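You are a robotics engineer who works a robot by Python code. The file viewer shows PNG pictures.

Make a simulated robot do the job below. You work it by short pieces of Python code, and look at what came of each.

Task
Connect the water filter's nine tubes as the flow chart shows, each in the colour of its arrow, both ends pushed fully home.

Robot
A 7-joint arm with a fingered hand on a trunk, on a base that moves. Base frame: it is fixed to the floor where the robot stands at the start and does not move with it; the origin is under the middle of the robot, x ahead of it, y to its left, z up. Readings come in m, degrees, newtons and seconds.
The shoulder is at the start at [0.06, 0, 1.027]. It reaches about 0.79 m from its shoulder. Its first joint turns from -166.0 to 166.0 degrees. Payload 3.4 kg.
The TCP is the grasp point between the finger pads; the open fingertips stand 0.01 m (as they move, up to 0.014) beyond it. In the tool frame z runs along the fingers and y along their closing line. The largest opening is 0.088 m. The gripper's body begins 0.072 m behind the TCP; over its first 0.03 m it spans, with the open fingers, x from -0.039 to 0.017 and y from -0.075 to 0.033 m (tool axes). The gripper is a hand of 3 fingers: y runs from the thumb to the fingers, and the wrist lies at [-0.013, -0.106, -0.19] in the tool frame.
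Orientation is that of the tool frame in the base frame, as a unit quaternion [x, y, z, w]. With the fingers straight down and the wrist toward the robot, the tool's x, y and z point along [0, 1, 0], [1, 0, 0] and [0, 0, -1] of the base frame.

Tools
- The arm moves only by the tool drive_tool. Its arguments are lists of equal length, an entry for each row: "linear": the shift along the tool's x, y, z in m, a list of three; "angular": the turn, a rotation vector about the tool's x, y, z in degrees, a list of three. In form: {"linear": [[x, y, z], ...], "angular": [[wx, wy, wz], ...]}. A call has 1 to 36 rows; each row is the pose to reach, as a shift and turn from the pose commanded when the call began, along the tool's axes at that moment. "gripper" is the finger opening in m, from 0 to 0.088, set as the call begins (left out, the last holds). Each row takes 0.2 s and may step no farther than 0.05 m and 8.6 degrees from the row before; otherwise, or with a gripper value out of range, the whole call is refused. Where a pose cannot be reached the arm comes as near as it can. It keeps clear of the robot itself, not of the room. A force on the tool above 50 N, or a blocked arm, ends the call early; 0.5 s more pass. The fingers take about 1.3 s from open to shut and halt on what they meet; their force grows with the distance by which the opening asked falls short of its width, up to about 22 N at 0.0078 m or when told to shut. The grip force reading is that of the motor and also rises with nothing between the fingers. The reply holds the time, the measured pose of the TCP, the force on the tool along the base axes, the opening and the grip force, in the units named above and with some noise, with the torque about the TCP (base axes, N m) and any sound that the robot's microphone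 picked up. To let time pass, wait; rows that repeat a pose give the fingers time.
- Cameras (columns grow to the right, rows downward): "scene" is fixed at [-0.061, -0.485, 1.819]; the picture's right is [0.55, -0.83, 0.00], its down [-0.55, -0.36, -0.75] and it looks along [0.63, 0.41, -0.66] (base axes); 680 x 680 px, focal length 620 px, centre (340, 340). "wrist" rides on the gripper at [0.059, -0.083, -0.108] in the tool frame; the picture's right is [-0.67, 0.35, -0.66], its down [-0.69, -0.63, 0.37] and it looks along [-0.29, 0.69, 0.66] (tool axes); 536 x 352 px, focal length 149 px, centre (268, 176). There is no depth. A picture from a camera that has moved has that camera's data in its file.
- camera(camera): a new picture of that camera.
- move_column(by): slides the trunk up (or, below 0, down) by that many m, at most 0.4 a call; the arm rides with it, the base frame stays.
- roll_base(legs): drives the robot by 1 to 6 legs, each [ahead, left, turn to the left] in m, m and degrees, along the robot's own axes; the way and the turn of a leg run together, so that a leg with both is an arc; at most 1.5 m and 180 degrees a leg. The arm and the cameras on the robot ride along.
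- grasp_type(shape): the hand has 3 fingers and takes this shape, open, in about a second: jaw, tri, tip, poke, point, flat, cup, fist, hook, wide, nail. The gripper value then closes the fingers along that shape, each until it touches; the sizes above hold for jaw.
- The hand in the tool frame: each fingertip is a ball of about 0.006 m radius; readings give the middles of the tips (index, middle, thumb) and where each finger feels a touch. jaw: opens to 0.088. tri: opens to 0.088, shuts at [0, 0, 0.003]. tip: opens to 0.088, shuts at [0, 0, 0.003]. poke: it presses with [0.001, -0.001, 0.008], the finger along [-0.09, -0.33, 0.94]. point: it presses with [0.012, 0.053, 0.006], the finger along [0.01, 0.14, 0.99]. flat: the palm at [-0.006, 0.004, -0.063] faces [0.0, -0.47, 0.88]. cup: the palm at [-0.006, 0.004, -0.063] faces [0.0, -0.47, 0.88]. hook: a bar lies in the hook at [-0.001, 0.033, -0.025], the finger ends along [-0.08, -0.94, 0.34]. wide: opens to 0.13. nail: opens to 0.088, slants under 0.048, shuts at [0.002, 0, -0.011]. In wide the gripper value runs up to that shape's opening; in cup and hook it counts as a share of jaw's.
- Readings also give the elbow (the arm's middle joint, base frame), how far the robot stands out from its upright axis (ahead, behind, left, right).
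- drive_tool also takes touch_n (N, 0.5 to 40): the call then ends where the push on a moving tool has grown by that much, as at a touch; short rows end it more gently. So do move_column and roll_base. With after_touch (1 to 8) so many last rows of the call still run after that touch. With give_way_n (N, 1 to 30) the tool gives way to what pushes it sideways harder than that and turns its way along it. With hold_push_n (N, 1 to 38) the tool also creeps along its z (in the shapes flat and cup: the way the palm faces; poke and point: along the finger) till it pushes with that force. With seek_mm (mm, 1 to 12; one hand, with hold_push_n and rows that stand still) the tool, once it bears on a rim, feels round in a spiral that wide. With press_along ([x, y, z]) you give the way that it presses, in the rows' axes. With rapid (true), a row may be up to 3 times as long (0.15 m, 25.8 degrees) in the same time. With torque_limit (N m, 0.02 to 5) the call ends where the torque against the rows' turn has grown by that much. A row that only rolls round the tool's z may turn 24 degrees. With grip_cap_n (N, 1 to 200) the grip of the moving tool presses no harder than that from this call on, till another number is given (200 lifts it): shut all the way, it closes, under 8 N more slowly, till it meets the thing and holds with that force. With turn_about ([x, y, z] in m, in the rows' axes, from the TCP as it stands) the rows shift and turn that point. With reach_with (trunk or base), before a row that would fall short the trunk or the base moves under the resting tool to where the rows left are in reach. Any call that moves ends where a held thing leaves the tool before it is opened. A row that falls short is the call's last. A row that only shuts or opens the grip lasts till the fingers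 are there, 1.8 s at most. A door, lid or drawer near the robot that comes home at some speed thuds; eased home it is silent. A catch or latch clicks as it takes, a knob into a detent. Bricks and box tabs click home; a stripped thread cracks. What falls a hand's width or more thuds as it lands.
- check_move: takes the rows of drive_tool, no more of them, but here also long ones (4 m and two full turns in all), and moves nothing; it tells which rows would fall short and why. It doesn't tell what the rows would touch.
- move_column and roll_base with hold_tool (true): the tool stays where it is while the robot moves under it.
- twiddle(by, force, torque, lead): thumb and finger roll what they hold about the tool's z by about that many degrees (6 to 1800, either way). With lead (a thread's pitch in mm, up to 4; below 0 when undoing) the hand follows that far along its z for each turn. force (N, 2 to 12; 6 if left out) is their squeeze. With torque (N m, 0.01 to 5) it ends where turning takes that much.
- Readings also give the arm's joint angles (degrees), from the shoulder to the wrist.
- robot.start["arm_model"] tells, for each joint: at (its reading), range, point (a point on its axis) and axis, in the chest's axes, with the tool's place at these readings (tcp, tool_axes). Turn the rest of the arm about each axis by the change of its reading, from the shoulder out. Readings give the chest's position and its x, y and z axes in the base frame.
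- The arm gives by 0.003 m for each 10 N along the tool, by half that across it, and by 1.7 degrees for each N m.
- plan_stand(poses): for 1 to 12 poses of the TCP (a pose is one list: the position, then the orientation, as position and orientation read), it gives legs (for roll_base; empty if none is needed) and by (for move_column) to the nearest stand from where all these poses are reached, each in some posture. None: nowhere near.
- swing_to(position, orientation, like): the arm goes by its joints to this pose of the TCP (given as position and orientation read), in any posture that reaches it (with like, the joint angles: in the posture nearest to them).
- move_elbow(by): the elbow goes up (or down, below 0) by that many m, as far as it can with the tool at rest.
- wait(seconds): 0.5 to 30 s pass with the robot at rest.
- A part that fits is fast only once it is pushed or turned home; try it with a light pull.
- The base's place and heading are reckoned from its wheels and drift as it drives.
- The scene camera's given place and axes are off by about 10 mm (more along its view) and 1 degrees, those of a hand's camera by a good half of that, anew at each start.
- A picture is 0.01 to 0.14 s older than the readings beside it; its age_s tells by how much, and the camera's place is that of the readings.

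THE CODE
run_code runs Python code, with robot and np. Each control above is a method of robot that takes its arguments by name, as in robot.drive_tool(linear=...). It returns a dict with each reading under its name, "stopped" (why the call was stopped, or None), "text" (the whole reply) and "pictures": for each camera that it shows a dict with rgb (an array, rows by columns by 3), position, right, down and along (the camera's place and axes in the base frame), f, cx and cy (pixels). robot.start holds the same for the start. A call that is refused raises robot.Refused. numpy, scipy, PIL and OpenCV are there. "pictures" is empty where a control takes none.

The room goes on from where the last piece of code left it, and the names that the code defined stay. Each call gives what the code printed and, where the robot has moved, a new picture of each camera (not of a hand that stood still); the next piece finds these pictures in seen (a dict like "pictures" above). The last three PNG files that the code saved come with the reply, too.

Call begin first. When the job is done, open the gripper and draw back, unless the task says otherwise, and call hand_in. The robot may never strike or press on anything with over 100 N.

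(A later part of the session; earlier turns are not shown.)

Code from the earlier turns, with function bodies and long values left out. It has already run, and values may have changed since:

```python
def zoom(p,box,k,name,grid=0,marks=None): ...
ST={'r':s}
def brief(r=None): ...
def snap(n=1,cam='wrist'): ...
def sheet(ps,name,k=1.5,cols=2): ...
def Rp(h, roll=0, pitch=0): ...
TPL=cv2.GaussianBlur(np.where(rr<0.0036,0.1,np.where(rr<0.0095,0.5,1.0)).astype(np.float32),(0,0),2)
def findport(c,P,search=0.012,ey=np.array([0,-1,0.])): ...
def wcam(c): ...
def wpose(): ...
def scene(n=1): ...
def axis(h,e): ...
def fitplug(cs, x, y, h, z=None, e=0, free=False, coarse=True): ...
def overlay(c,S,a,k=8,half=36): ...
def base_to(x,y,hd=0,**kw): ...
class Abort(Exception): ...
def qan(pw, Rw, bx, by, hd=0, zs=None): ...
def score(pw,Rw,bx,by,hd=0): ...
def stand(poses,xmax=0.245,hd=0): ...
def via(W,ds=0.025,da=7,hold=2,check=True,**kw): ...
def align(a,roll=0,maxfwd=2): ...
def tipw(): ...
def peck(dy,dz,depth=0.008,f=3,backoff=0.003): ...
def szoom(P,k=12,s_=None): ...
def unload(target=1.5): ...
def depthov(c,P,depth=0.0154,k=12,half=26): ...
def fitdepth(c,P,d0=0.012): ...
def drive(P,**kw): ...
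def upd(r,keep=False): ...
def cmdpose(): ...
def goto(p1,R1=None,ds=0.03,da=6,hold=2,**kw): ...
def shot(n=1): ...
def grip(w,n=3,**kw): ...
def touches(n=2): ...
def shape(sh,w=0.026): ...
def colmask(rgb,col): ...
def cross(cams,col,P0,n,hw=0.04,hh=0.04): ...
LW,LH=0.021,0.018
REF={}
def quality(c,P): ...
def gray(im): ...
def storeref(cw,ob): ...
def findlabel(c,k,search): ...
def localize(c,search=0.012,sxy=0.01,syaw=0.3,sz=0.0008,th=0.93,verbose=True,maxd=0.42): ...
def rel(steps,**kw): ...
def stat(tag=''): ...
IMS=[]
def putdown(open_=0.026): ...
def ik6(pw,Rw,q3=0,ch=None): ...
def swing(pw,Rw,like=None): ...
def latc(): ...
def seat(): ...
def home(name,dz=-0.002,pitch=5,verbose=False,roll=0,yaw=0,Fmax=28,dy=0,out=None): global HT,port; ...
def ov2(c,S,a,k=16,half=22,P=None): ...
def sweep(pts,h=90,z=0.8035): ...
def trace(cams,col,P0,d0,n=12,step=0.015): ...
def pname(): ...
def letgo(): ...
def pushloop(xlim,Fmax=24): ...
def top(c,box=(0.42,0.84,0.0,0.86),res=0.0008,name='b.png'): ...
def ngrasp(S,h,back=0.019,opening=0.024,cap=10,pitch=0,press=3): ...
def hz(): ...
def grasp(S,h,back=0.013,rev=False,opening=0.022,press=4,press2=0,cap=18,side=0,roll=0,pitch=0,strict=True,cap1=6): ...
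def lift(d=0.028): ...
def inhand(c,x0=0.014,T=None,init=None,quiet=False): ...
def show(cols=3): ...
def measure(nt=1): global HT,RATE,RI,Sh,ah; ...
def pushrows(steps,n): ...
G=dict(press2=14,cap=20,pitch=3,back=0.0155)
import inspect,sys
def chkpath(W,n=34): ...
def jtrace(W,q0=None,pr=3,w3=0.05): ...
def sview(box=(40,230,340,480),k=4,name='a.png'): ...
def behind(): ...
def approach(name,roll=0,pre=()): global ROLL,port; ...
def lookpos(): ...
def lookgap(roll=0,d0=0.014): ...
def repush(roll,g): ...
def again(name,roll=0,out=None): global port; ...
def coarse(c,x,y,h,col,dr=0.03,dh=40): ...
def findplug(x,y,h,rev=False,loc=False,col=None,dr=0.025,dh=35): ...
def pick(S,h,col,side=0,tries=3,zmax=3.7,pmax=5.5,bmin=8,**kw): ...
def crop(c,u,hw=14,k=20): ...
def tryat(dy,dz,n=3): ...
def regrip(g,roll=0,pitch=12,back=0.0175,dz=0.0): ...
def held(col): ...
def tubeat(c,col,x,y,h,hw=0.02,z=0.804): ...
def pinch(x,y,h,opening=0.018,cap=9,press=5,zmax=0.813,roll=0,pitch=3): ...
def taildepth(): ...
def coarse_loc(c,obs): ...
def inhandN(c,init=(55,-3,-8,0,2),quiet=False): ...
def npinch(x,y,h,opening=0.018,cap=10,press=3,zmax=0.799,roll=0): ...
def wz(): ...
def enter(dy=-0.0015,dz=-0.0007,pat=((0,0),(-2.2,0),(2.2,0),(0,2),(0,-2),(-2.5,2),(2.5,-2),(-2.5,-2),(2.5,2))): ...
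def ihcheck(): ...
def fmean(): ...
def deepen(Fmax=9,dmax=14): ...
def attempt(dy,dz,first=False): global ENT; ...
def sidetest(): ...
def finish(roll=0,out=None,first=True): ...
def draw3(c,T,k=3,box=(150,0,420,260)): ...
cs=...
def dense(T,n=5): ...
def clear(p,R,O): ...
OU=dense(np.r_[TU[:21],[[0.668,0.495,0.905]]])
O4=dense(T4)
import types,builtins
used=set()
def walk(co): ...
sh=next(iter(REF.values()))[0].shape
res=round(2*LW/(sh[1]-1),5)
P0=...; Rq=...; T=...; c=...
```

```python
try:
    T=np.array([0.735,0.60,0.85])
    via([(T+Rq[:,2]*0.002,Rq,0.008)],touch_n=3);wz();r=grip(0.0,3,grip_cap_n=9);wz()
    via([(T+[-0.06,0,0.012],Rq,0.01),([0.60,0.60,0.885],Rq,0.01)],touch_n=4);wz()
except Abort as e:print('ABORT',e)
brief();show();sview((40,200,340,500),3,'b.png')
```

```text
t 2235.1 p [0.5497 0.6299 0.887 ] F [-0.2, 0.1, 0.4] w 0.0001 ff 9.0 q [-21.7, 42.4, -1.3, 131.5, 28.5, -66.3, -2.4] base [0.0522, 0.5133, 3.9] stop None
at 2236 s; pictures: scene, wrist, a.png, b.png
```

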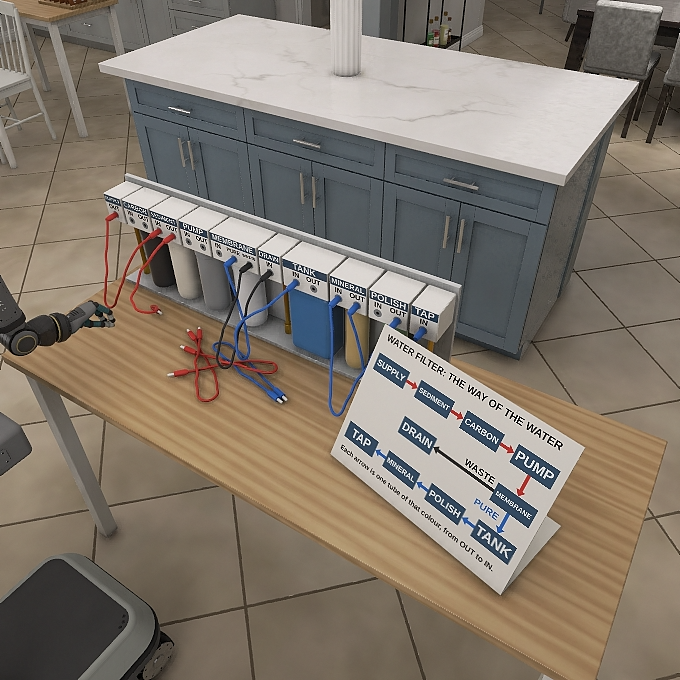

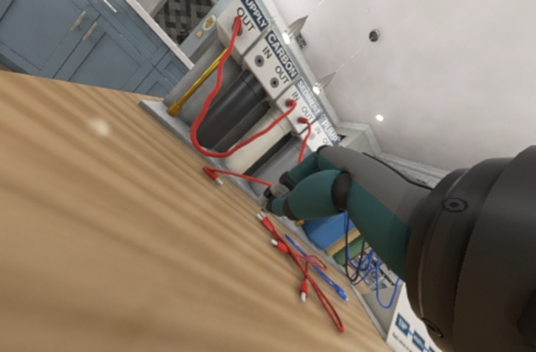

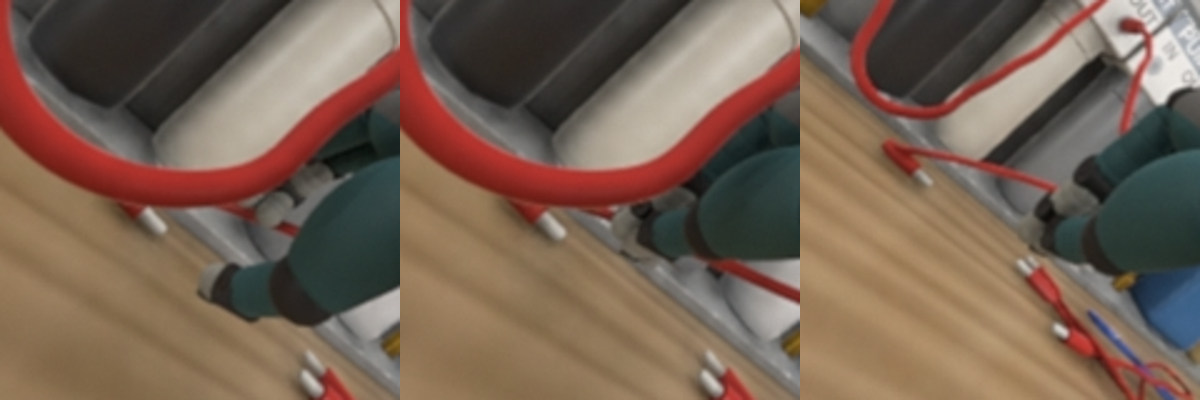

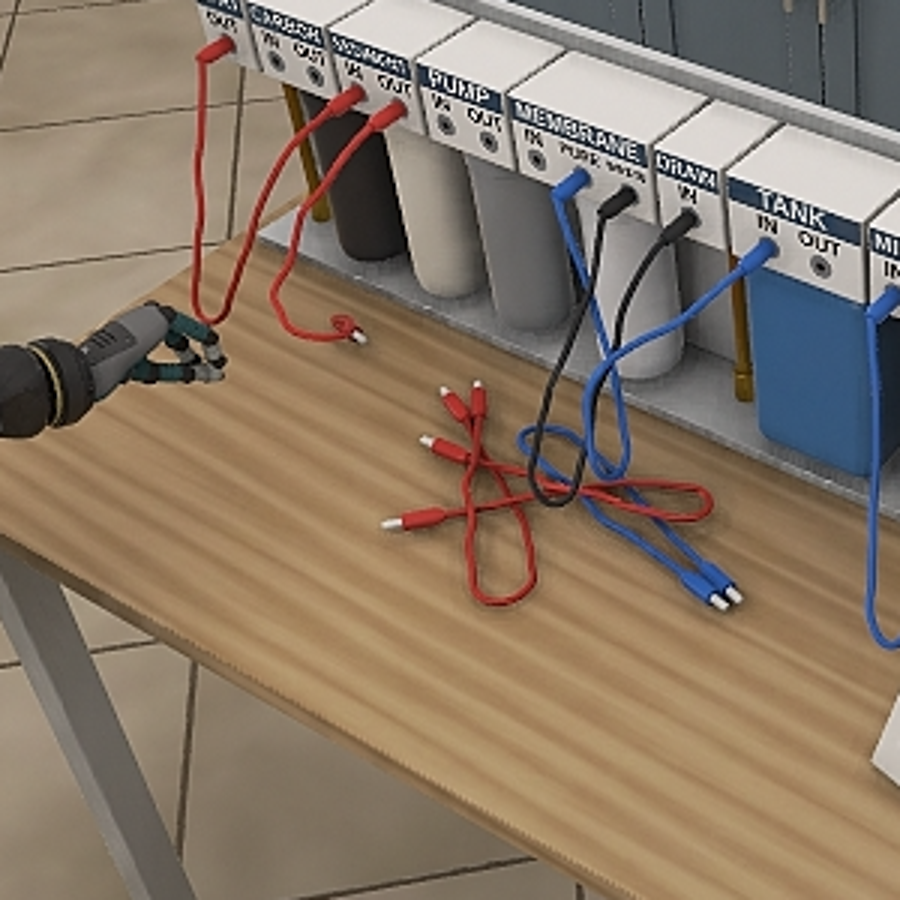

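```python
try:
    grip(0.036,2);ca=wcam(shot(2))
    via([([0.57,0.56,0.92],Rp(82,-20,0))]);cb=wcam(shot(2))
    via([([0.57,0.54,0.98],Rp(82,0,0))]);cc=wcam(shot(2));s=scene(2)
    L=[]
    for y,x,z in ((0.62,0.755,0.83),(0.60,0.745,0.85),(0.58,0.735,0.865),(0.56,0.725,0.877)):
        P,q=cross([ca,cb,cc],'r',[x,y,z],[0,1,0],0.022,0.02);print(P.round(3),round(q,2));L.append(P)
    TU=trace([ca,cb,cc,s],'r',[0.79,0.5695,1.021],[-1,-0.1,-0.3],21,0.01);print(TU.round(3)[::3]);OU=dense(np.r_[TU,[[0.67,0.495,0.905]]])
    T=L[1]
    for hh,ro in ((82,-45),(82,-55),(75,-50),(90,-50)):
        R=Rp(hh,ro,0);P1=T-R[:,2]*0.022;P0=P1+[-0.11,0,0.008];C=[P0*(1-f)+P1*f for f in np.linspace(0,1,8)]+[T+R[:,2]*0.004]
        print(hh,ro,np.round([min(clear(p,R,OU)[0] for p in C),min(clear(p,R,O4)[0] for p in C),min(clear(p,R,O4)[2] for p in C)],3))
    sheet([draw3(c,np.r_[TU,L],2,(130,30,400,290)) for c in (ca,cb,cc)],'a.png',1,3)
except Abort as e:print('ABORT',e)
```

```text
[0.733 0.62  0.843] 0.13
[0.745 0.6   0.846] 0.05
[0.73  0.58  0.863] 0.1
[0.718 0.56  0.878] 0.09
[[0.79  0.57  1.021]
 [0.758 0.57  1.017]
 [0.733 0.57  0.995]
 [0.709 0.576 0.978]
 [0.689 0.571 0.955]
 [0.663 0.568 0.939]
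 [0.644 0.537 0.935]
 [0.652 0.512 0.909]]
82 -45 [0.01  0.009 0.021]
82 -55 [0.017 0.014 0.014]
75 -50 [0.021 0.003 0.02 ]
90 -50 [0.004 0.02  0.02 ]
at 2244 s; pictures: scene, wrist, a.png
```

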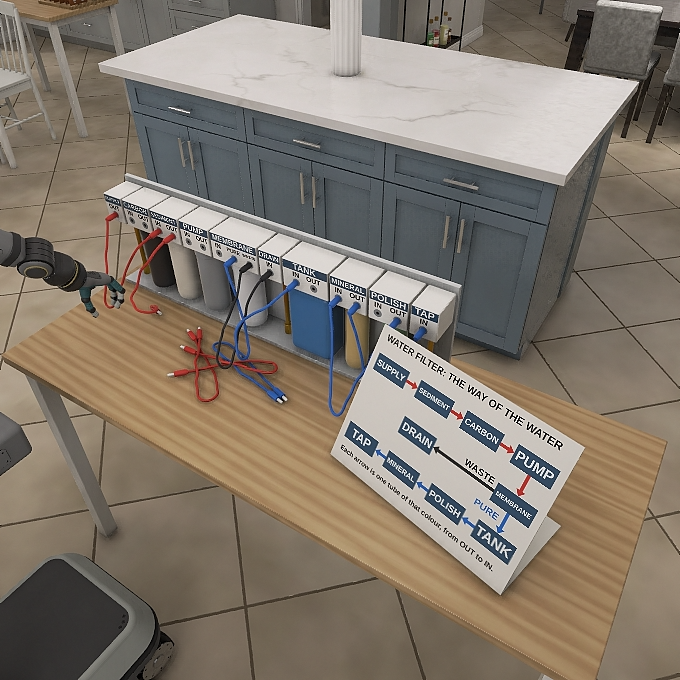

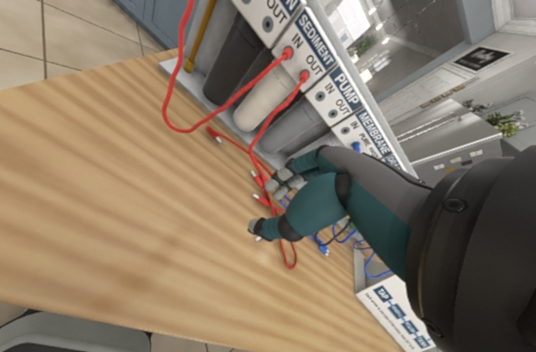

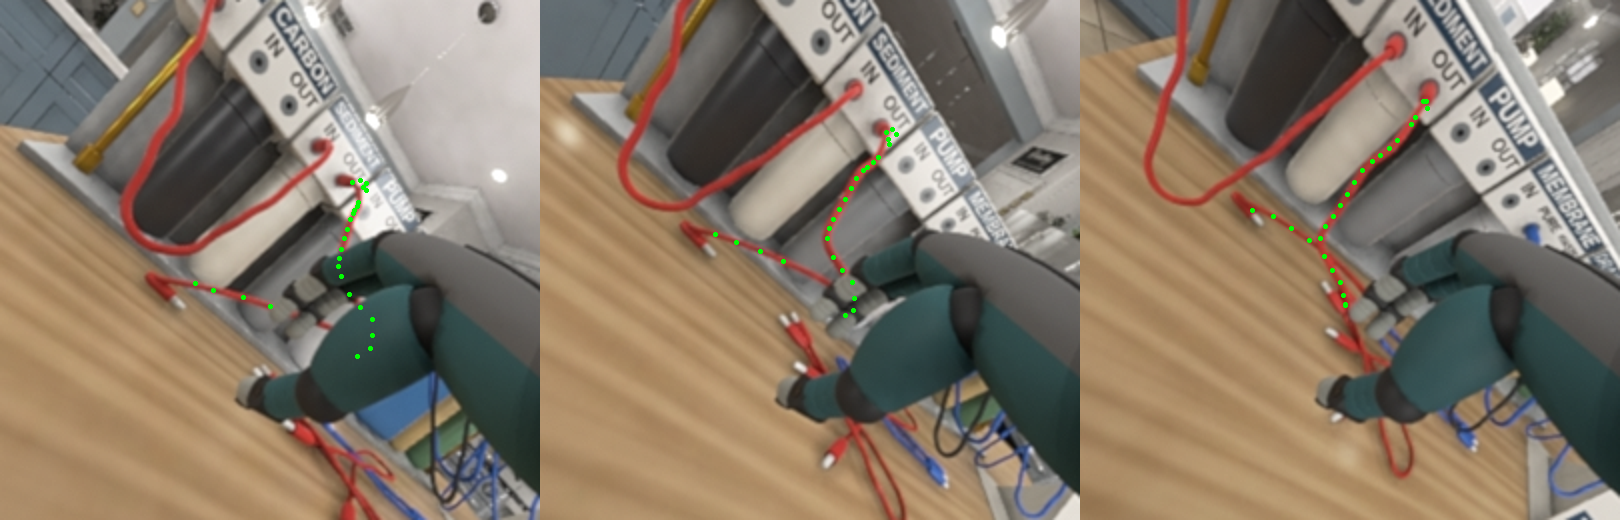

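```python
try:
    T=np.array([0.743,0.598,0.849]);Rq=Rp(82,-52,0);P1=T-Rq[:,2]*0.024;P0=P1+[-0.12,0,0.012]
    via([([0.57,0.59,0.93],Rp(82,-35,0)),(P0,Rq)]);brief()
    via([(P1,Rq,0.01)],touch_n=3);wz()
    via([(T+Rq[:,2]*0.005,Rq,0.006)],touch_n=3);wz()
except Abort as e:print('ABORT',e)
brief();show()
```

```text
t 2246.2 p [0.557  0.6292 0.8752] F [0.5, -0.7, -0.1] w 0.0338 ff 0.1 q [-23.6, 59.0, -1.5, 124.3, 29.5, -91.1, 2.8] base [0.0522, 0.5133, 3.9] stop None
t 2253.3 p [0.6966 0.6395 0.8463] F [-0.6, 1.5, 0.4] w 0.0338 ff 0.0 q [-18.6, 72.4, -5.1, 89.1, 25.1, -69.9, -3.3] base [0.0522, 0.5133, 3.9] stop None
at 2253 s; pictures: scene, wrist, a.png
```

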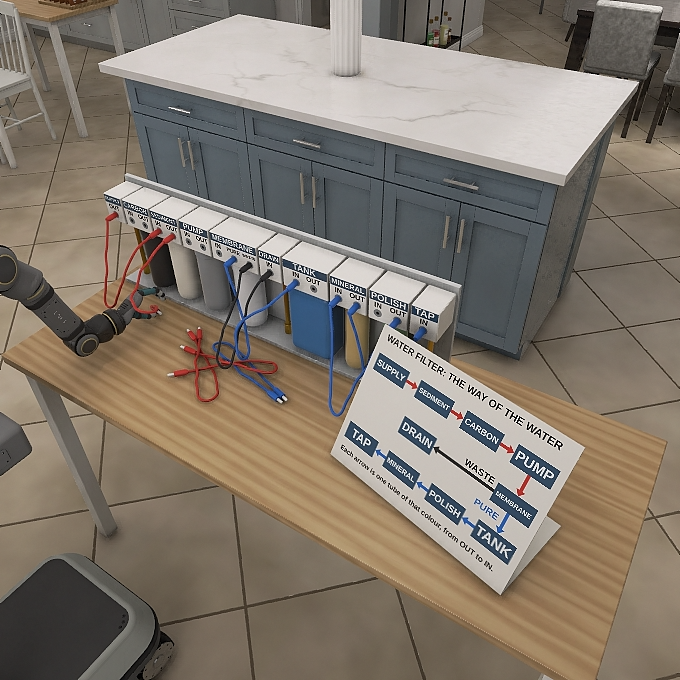

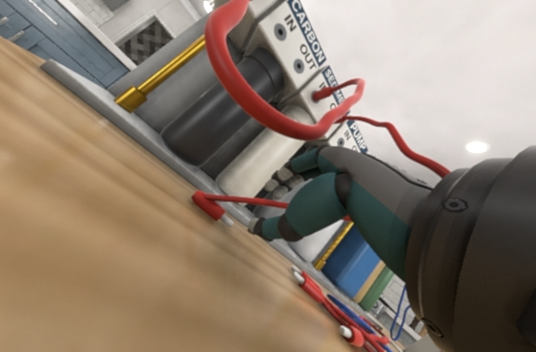

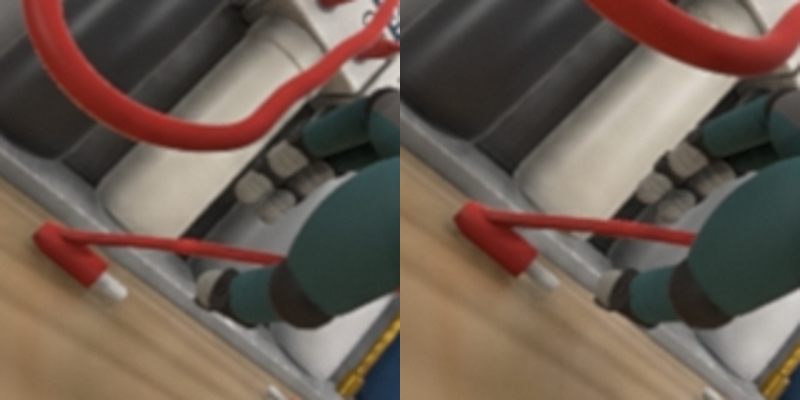

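```python
try:
    r=grip(0.0,3,grip_cap_n=9);wz()
    via([(T+[-0.05,0,0.008],Rq,0.01),([0.61,0.595,0.875],Rq,0.01)],touch_n=4);wz()
except Abort as e:print('ABORT',e)
brief();show();sview((40,200,340,500),3,'b.png')
```

```text
t 2261.7 p [0.5589 0.6252 0.8764] F [-0.1, -0.5, 0.2] w 0.0 ff 9.5 q [-23.0, 59.4, -2.1, 124.1, 28.6, -91.6, 3.1] base [0.0522, 0.5133, 3.9] stop None
at 2262 s; pictures: scene, wrist, a.png, b.png
```

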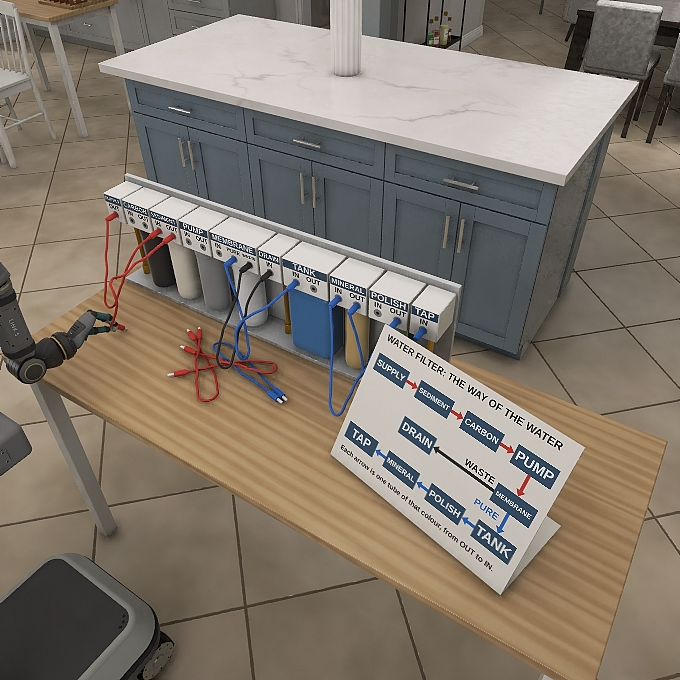

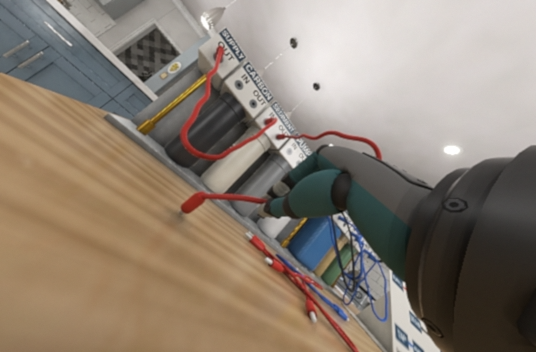

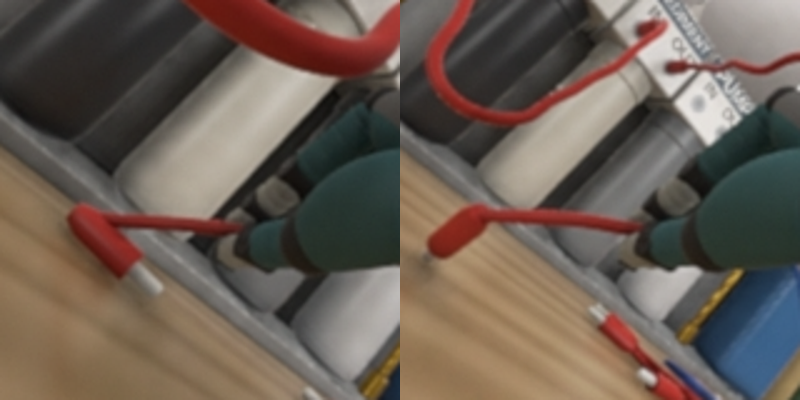

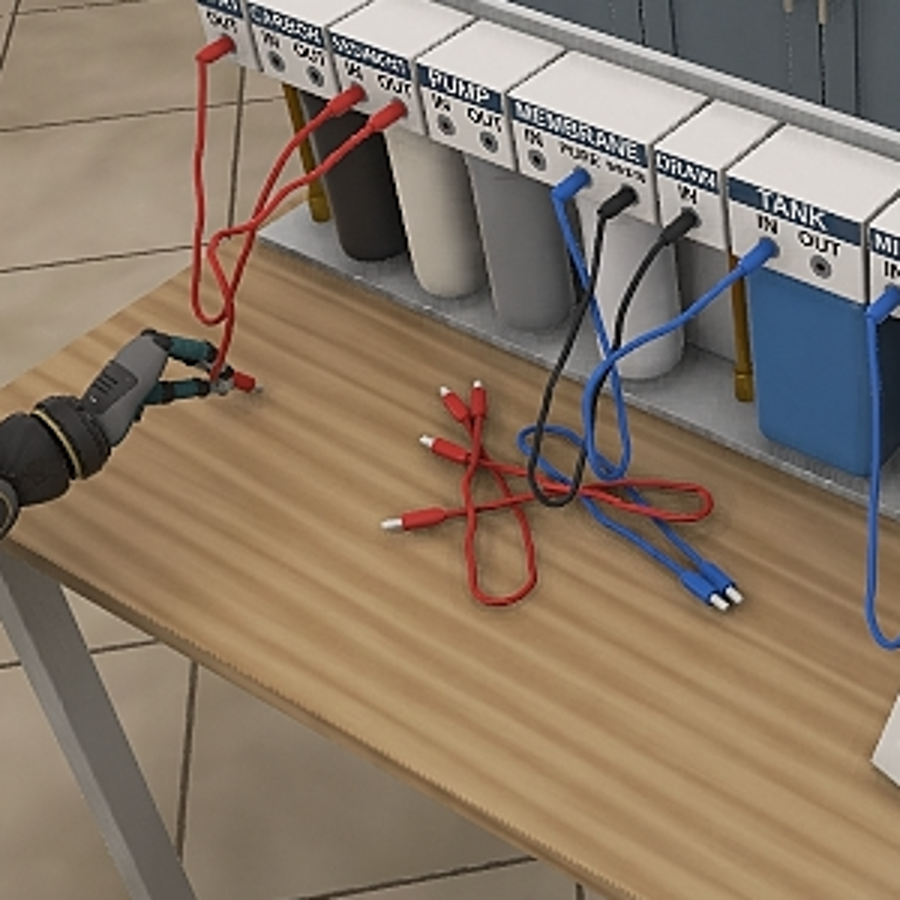

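```python
try:
    W=[([0.59,0.61,0.895],Rp(95,-25,22),0.01),([0.585,0.635,0.89],Rp(135,0,30),0.01)];print(chkpath(W)[:100])
    via(W[:1],da=5,hold=1);IMS.append(np.array(zoom(scene(),(20,200,260,440),2,None)))
    via(W[1:],da=5,hold=3);IMS.append(np.array(zoom(scene(),(20,200,260,440),2,None)))
except Abort as e:print('ABORT',e)
brief();show()
```

```text
every row is in reach
fingertips at the last pose, as now bent (base frame): [[0.533, 0.669, 0.887],
t 2267.2 p [0.5316 0.6628 0.8902] F [-0.3, -0.6, -0.3] w 0.0 ff 9.0 q [-2.8, 47.3, -9.0, 94.4, -111.3, -58.3, 91.7] base [0.0522, 0.5133, 3.9] stop None
at 2267 s; pictures: scene, wrist, a.png
```

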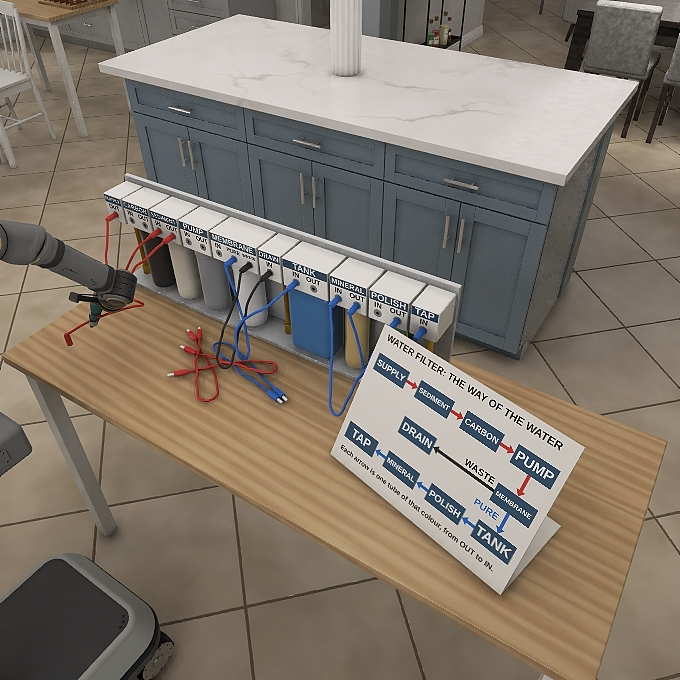

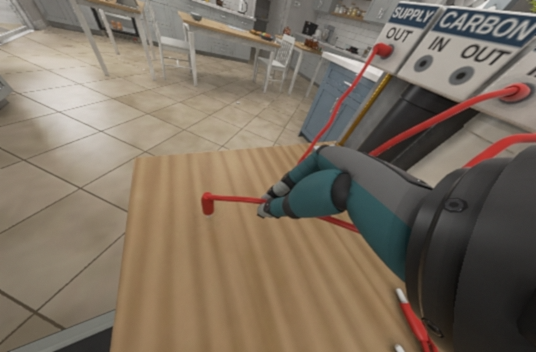

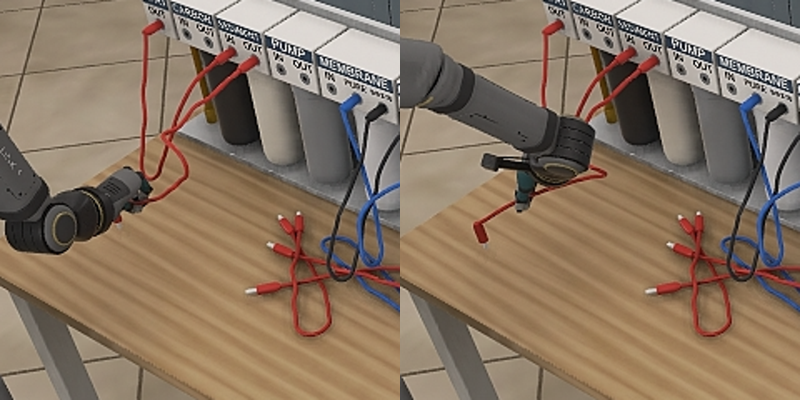

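```python
try:
    via([([0.59,0.632,0.865],Rp(135,0,30),0.008),([0.62,0.605,0.825],Rp(135,0,25),0.008),([0.625,0.60,0.815],Rp(135,0,20),0.006)],da=5,touch_n=3);wz();IMS.append(np.array(zoom(scene(),(20,200,260,440),2,None)))
    grip(0.01,3);grip(0.04,3);wz();p,R=wpose()
    via([(p+[-0.005,0.0,0.05],R,0.012)]);wz();IMS.append(np.array(zoom(scene(),(20,200,260,440),2,None)))
except Abort as e:print('ABORT',e)
brief();show()
```

```text
t 2276.4 p [0.5688 0.6302 0.865 ] F [-0.2, 0.0, -0.2] w 0.0394 ff 0.0 q [-2.8, 51.9, -11.4, 88.5, -110.6, -53.1, 85.6] base [0.0522, 0.5133, 3.9] stop None
at 2276 s; pictures: scene, wrist, a.png
```

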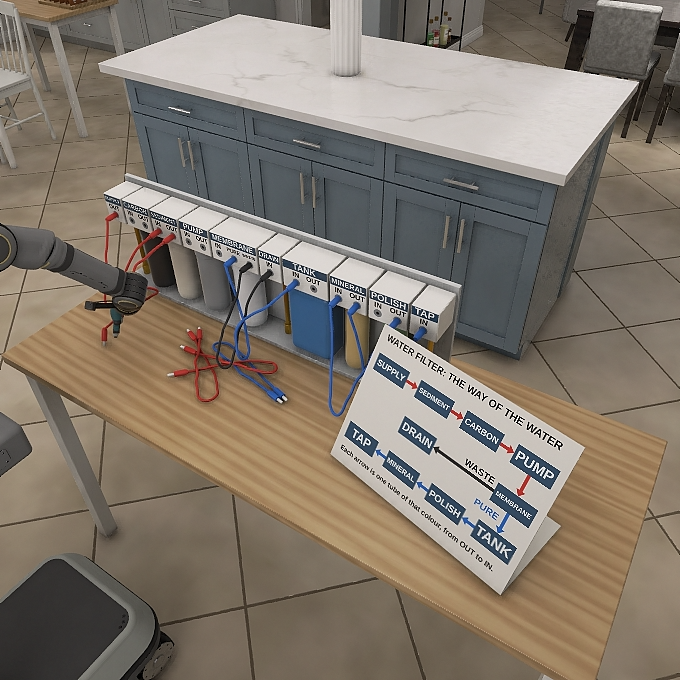

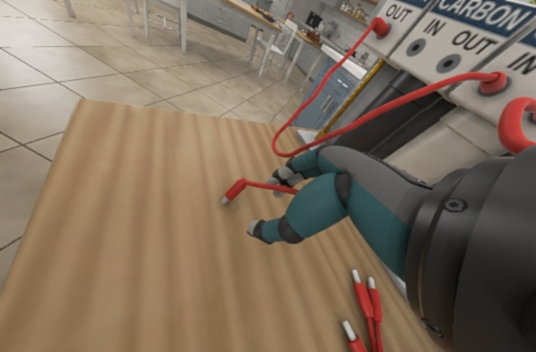

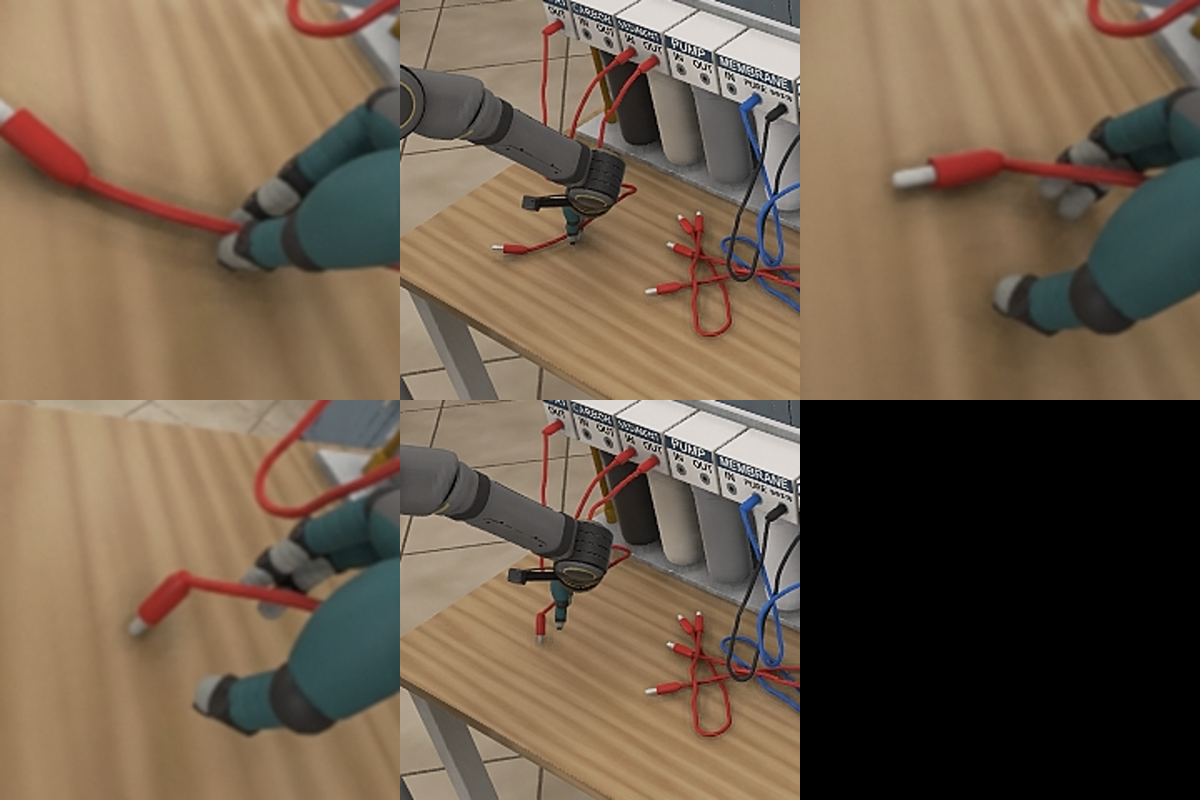

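```python
try:
    p,R=wpose()
    via([(p+R[:,1]*0.008-R[:,2]*0.004,R,0.004)]);grip(0.0,3,grip_cap_n=9);wz()
    via([([0.585,0.635,0.868],Rp(140,0,12),0.008)],hold=3);wz()
    via([([0.59,0.63,0.845],Rp(140,0,8),0.006),([0.612,0.61,0.814],Rp(140,0,3),0.006)],touch_n=3);wz()
except Abort as e:print('ABORT',e)
brief();show()
```

```text
t 2286.0 p [0.5614 0.6404 0.8143] F [0.5, 0.6, -0.4] w 0.0 ff 8.9 q [-4.8, 51.2, -6.5, 98.7, -97.6, -34.6, 58.5] base [0.0522, 0.5133, 3.9] stop None
at 2286 s; pictures: scene, wrist, a.png
```

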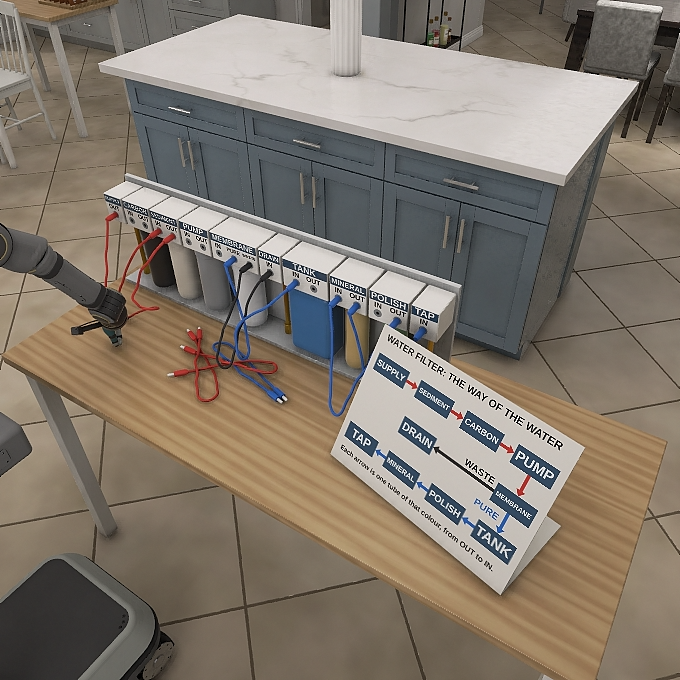

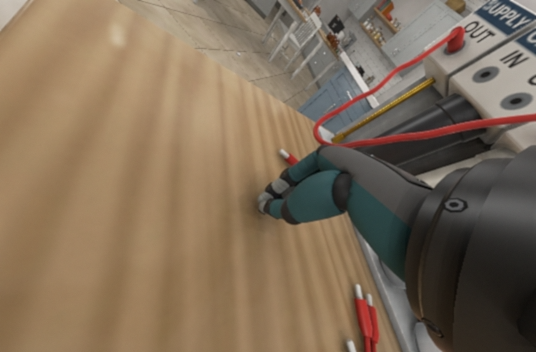

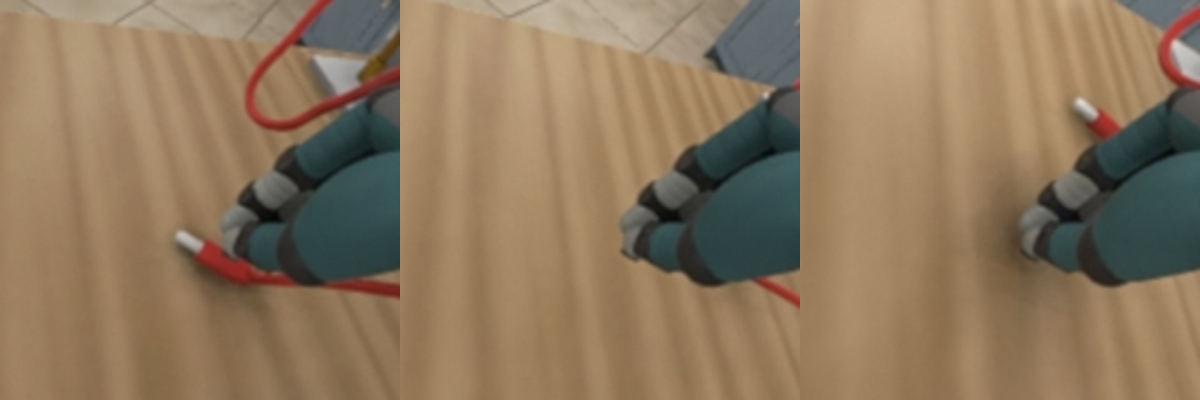

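```python
try:
    via([([0.595,0.60,0.83],Rp(140,0,3),0.01),([0.58,0.60,0.89],Rp(130,5,0))]);brief()
    c=shot(2);localize(c);c=wcam(c);top(c,(0.52,0.84,0.42,0.8),0.0004,'a.png');print(coarse(c,0.635,0.67,125,'r',0.04,45))
except Abort as e:print('ABORT',e)
sview((40,200,340,500),3,'b.png')
```

```text
t 2289.7 p [0.5284 0.6298 0.8908] F [-0.7, 0.7, 0.3] w 0.0 ff 9.2 q [-13.5, 31.0, -12.3, 114.8, -105.1, -25.8, 75.9] base [0.0522, 0.5133, 3.9] stop None
loc ports [1, 2] labels [0, 1, 2, 3] d [ 0.4 -0.7 -0.8  0.1] rms 0.33 yaw 5.03
(np.float64(0.47181120872497556), array([0.672 , 0.684 , 0.8081]), np.int64(90))
at 2290 s; pictures: scene, wrist, a.png, b.png
```

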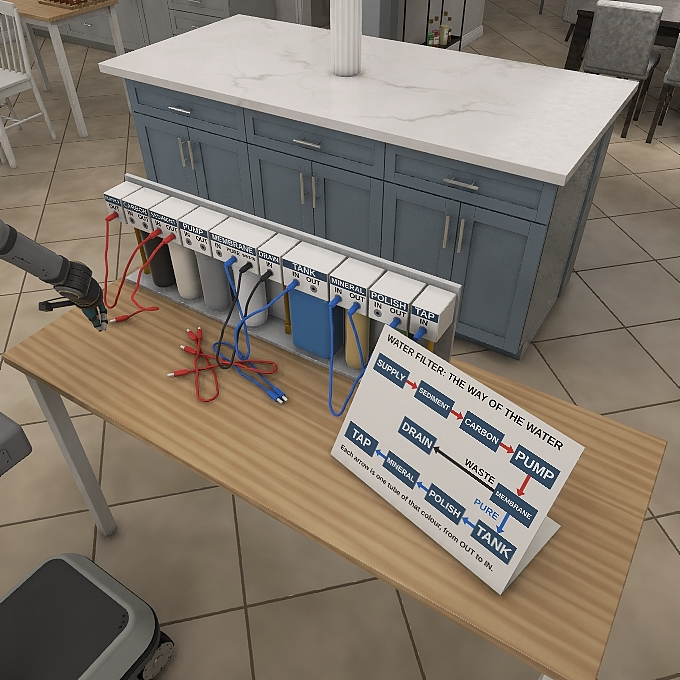

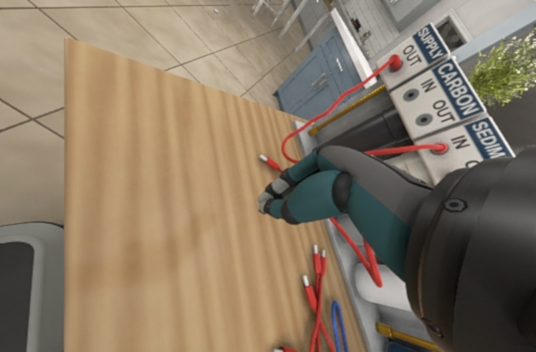

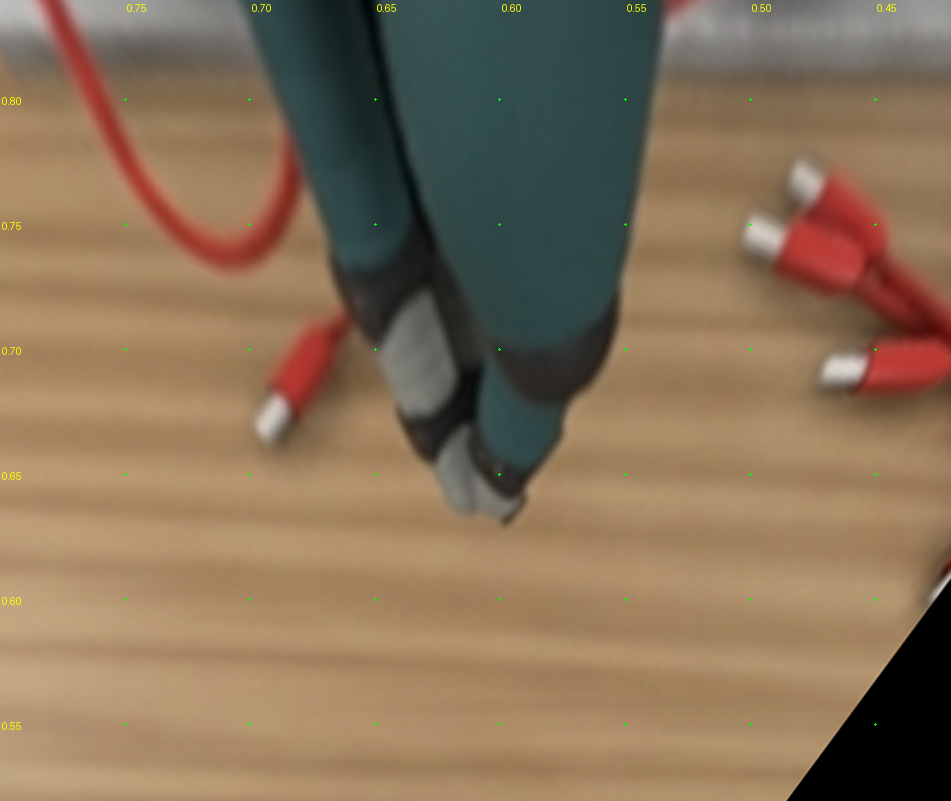

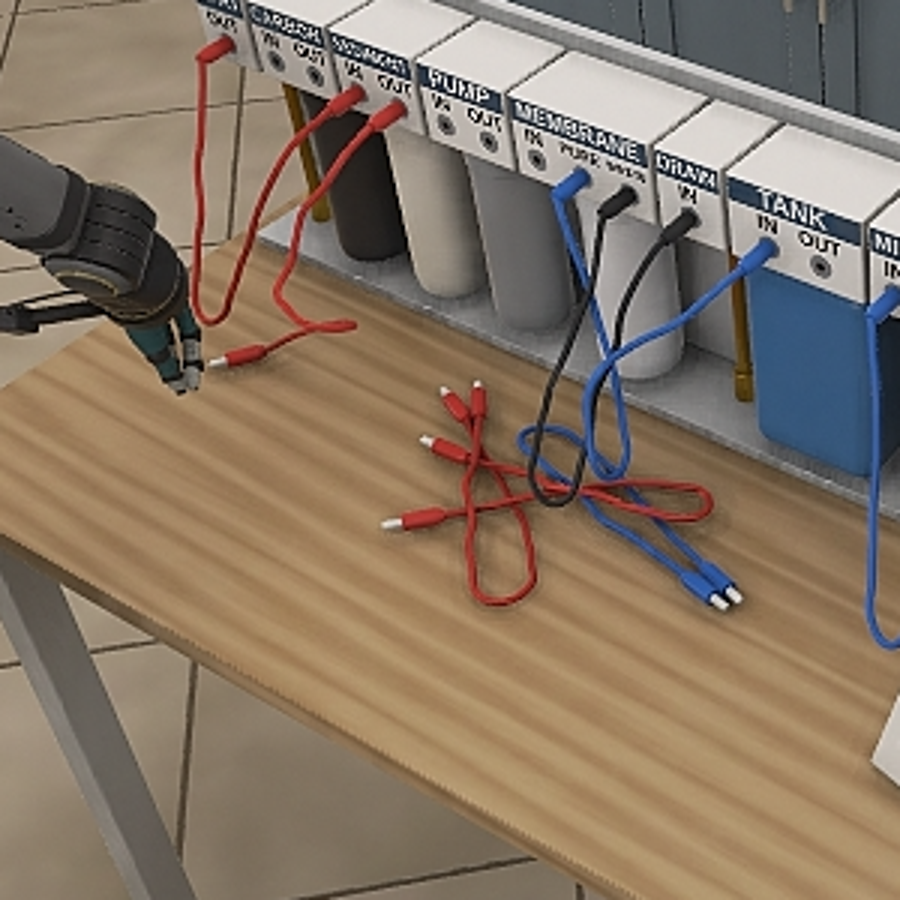

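```python
try:
    via([([0.52,0.60,0.98],Rp(120,22,0))]);shape('tri',0.025)
    P=np.array([0.45,0.62,1.06]);swing(P,Rp(60,25,0),like=ik6(P,Rp(60,25,0),0))
    base_to(0.265,0.49)
    via([([0.60,0.62,1.03],Rp(50,20,10))]);c1=shot(2);localize(c1,search=0.018,sxy=0.02,syaw=0.6);c1=wcam(c1)
    via([([0.60,0.62,0.93],Rp(115,22,0)),([0.61,0.63,0.85],Rp(130,10,0))]);brief()
    c2=wcam(shot(2));sc,P,h=coarse(c2,0.677,0.687,150,'r',0.015,20);print(sc,P,h)
    S,h,e,rm=fitplug([c2],P[0],P[1],h);print(S,h,rm);IMS.append(overlay(c2,S,axis(h,e)));s=scene(2)
    TU=trace([c1,s],'r',[0.79,0.5695,1.021],[-1,-0.1,-0.3],21,0.01);print(TU.round(3)[::3]);OU=dense(TU)
    for hh in (120,130,140,150):
        p=S-axis(h,0)*0.0155;print(hh,np.round(clear(p,Rp(hh,0,3),OU)[:2],3),np.round(clear(p+[0,0,0.02],Rp(hh,0,3),OU)[:2],3),np.round(clear(p,Rp(hh,0,3),O4)[:2],3))
except Abort as e:print('ABORT',e)
show()
```

```text
base [ 0.261  0.49  -1.33 ] None
loc ports [2, 5, 6, 7] labels [4, 5, 6, 7] d [-3.1 -0.6  0.8  0.2] rms 0.27 yaw 5.19
t 2305.9 p [0.5559 0.6569 0.8504] F [0.0, 1.1, 1.3] w 0.0228 ff 0.0 q [11.7, 26.6, 31.6, 140.5, 12.7, -8.1, -40.3] base [0.2221, 0.4896, 3.7] stop None
0.8322430544429354 [0.6818 0.6886 0.8081] 145
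[0.6819 0.6888 0.8081] 145.84658453485486 1.7389497259826914
[[0.79  0.57  1.021]
 [0.76  0.572 1.015]
 [0.73  0.571 1.   ]
 [0.706 0.573 0.98 ]
 [0.681 0.559 0.964]
 [0.66  0.56  0.934]
 [0.674 0.531 0.909]
 [0.708 0.521 0.9  ]]
120 [0.026 8.   ] [0.027 8.   ] [-0.023  4.   ]
130 [0.017 8.   ] [0.019 8.   ] [-0.022  4.   ]
140 [0.003 9.   ] [0.012 8.   ] [-0.018  4.   ]
150 [-0.011  9.   ] [0.005 8.   ] [-0.016  8.   ]
at 2306 s; pictures: scene, wrist, a.png
```

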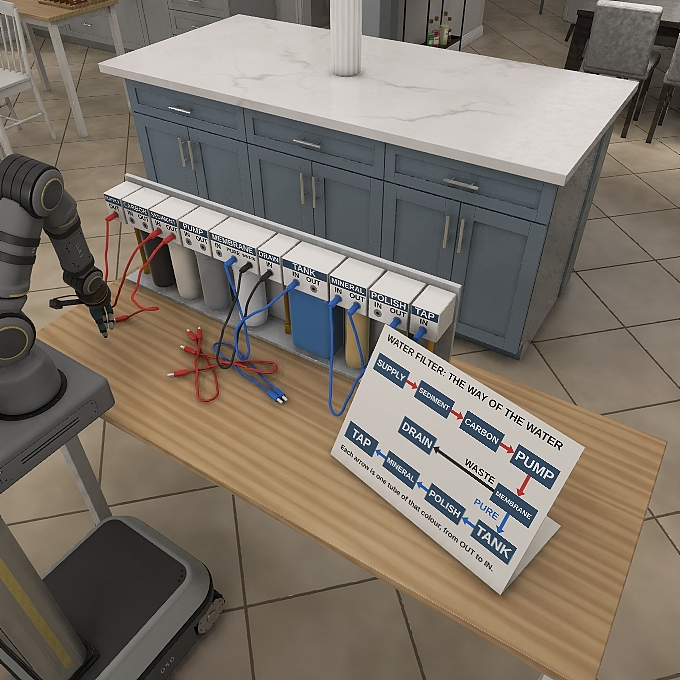

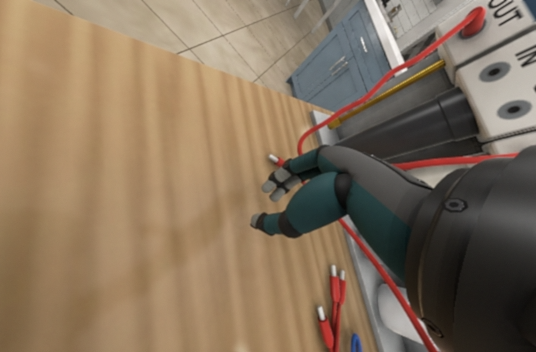

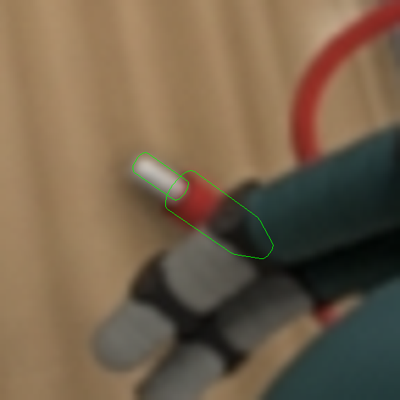

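```python
try:
    Rq=Rp(138,0,3);P=S-axis(h,0)*0.0155
    via([([P[0]-0.065,P[1]-0.045,0.83],Rq,0.012)])
    c2=wcam(shot(2));S1,h1,e,rm=fitplug([c2],S[0],S[1],h);print(S1,h1,rm);IMS.append(overlay(c2,S1,axis(h1,e)))
    via([([P[0]-0.002,P[1]-0.002,0.832],Rq,0.008)],touch_n=4);brief()
    c2=wcam(shot(2));S1,h1,e,rm=fitplug([c2],S[0],S[1],h);print(S1,h1,rm);IMS.append(overlay(c2,S1,axis(h1,e)))
except Abort as e:print('ABORT',e)
show()
```

```text
[0.6772 0.686  0.8081] 110.86418930781419 1.1143541787783977
t 2311.6 p [0.6327 0.714  0.8332] F [0.3, -0.1, -1.5] w 0.0237 ff 0.1 q [19.0, 47.4, 38.6, 121.2, -2.7, -7.3, -42.4] base [0.2221, 0.4896, 3.7] stop None
[0.6798 0.6884 0.8081] 148.62328257156156 1.4077651836127996
at 2312 s; pictures: scene, wrist, a.png
```

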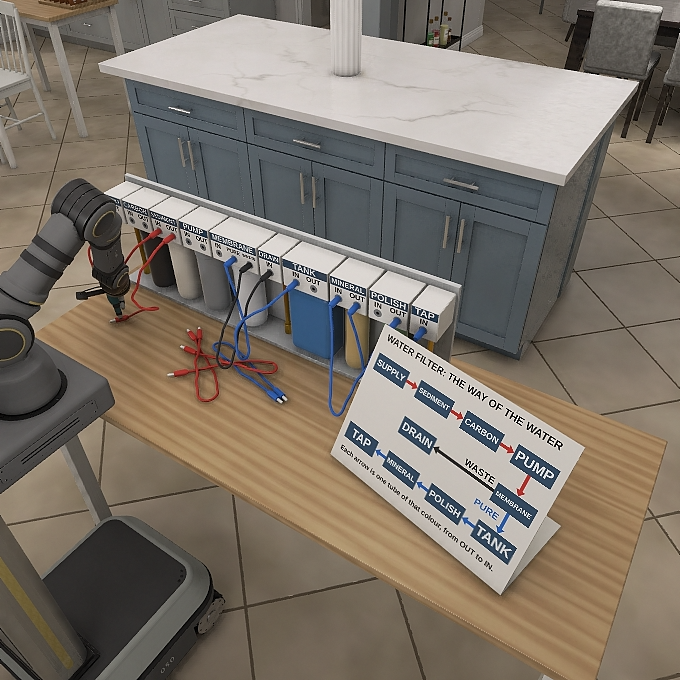

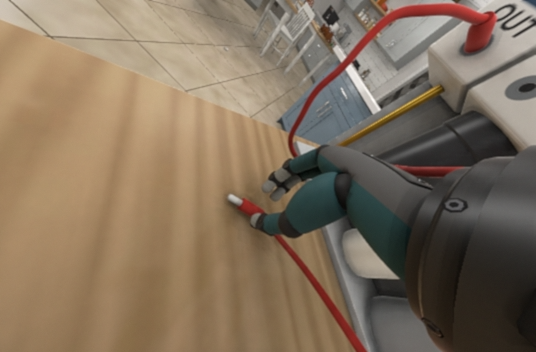

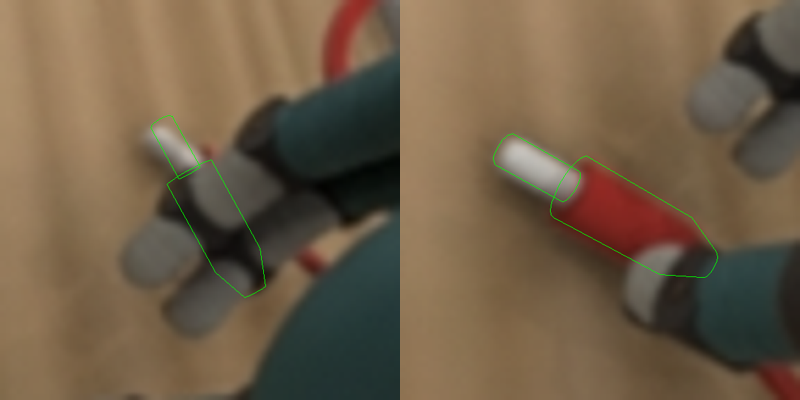

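```python
try:
    S,h=S1,h1;P=S-axis(h,0)*0.0155;h2=143;S2=P+axis(h2,0)*0.0155
    W=[(P,Rp(h2,0,3)),(P+[0,0,0.028],Rp(h2,0,3)),([0.62,0.645,0.86],Rp(130,12,8)),([0.61,0.66,0.94],Rp(105,25,8)),([0.64,0.69,1.02],Rp(55,27,10)),([0.725,0.7115,1.028],Rp(0,25,10)),([0.81,0.7115,1.022],Rp(0,25,0))]
    t=chkpath(W);print(t[:150]);jtrace(W,ST['r']['joint angles'],8)
    if not t.startswith('every'):raise Abort('path')
    grasp(S2,h2,opening=0.023,**G);lift()
    via([W[2]],hold=1);ST['ih']=np.array([15.5,0,2.5,0,0]);v=ihcheck()
    if v[2]>3.7 or abs(v[4])>6 or v[0]<8:raise Abort('shallow')
    approach('CAR_I',25,pre=W[3:5])
    attempt(-0.001,-0.001,True);finish(25)
except Abort as e:print('ABORT',e)
brief();show()
```

```text
every row is in reach
fingertips at the last pose, as now bent (base frame): [[0.753, 0.743, 1.012], [0.739, 0.742, 1.012], [0.743, 0.776, 1.028]]
0 [0.693 0.679 0.82 ] 140 [ 19.  51.  39. 119.  -5.  -7. -44.] 0.0
8 [0.62  0.645 0.86 ] 130 [ 20.  31.  38. 134.   5.   3. -34.] 0.0
16 [0.616 0.666 0.956] 95 [-11.   8.  15. 128.   3.  30.  18.] 0.0
24 [0.64 0.69 1.02] 55 [-19.   3.  13. 121.  -8.  44.  71.] 0.0
32 [0.697 0.704 1.025] 18 [-26.  15.  10. 105. -20.  56. 117.] 0.0
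40 [0.793 0.712 1.023] 0 [-25.  42.   7.  63. -17.  80. 123.] 0.0
41 [0.81  0.712 1.022] 0 [-24.  49.   7.  52. -16.  85. 120.] 0.0001
dz 1.3 -> 1.2 Fz 12 shut 0.0065 19.7 [[7.7, 5.5, 4.0], [-9.1, 5.2, 3.7], [0.9, -11.3, 4.2]]
t 2322.3 inhand: back 14.9 y -1.8 z 2.5 yaw -0.3 pitch 2.7 score 0.08 tip [30.2 -2.   3.9]
loc ports [1, 2, 5] labels [0, 1, 2, 3] d [ 0.4  0.8 -0.2 -0.1] rms 0.36 yaw 5.11
t 2326.7 inhand: back 14.4 y -1.7 z 3.1 yaw -0.3 pitch 3.7 score 0.04 tip [29.8 -1.8  5. ]
t 2327.8 inhand: back 14.5 y -2.2 z 2.5 yaw 0.1 pitch 3.9 score 0.06 tip [29.8 -2.1  4.5]
pre d [-6.9 -0.9  1.6] F [0.1, -0.7, 0.0] w 0.0062  
t 2332.0 try d [ 4.3 -1.7 -0.7] F [-1.6, -0.9, 0.8] w 0.0062 stop 
  push d [ 7.8  0.1 -0.3] F [-1.9, 0.5, 1.9] w 0.0056  
  push d [10.6 -1.3  0. ] F [-3.3, 1.1, 1.1] w 0.0056  
  push d [12.3 -1.5  0.4] F [-6.2, -0.3, 1.5] w 0.0056  
  push d [14.3 -1.6  0.2] F [-10.1, -0.7, 0.3] w 0.0056  
side [-4.1 -1.2  1.2] [-5.   1.6 -1.8]
ABORT not in
t 2338.7 p [0.7419 0.7538 1.0238] F [-5.7, -0.7, -1.8] w 0.0034 ff 22.1 q [-24.1, 44.1, 7.3, 59.7, -17.0, 80.2, 123.4] base [0.2221, 0.4896, 3.7] stop None
at 2339 s; pictures: scene, wrist, a.png
```

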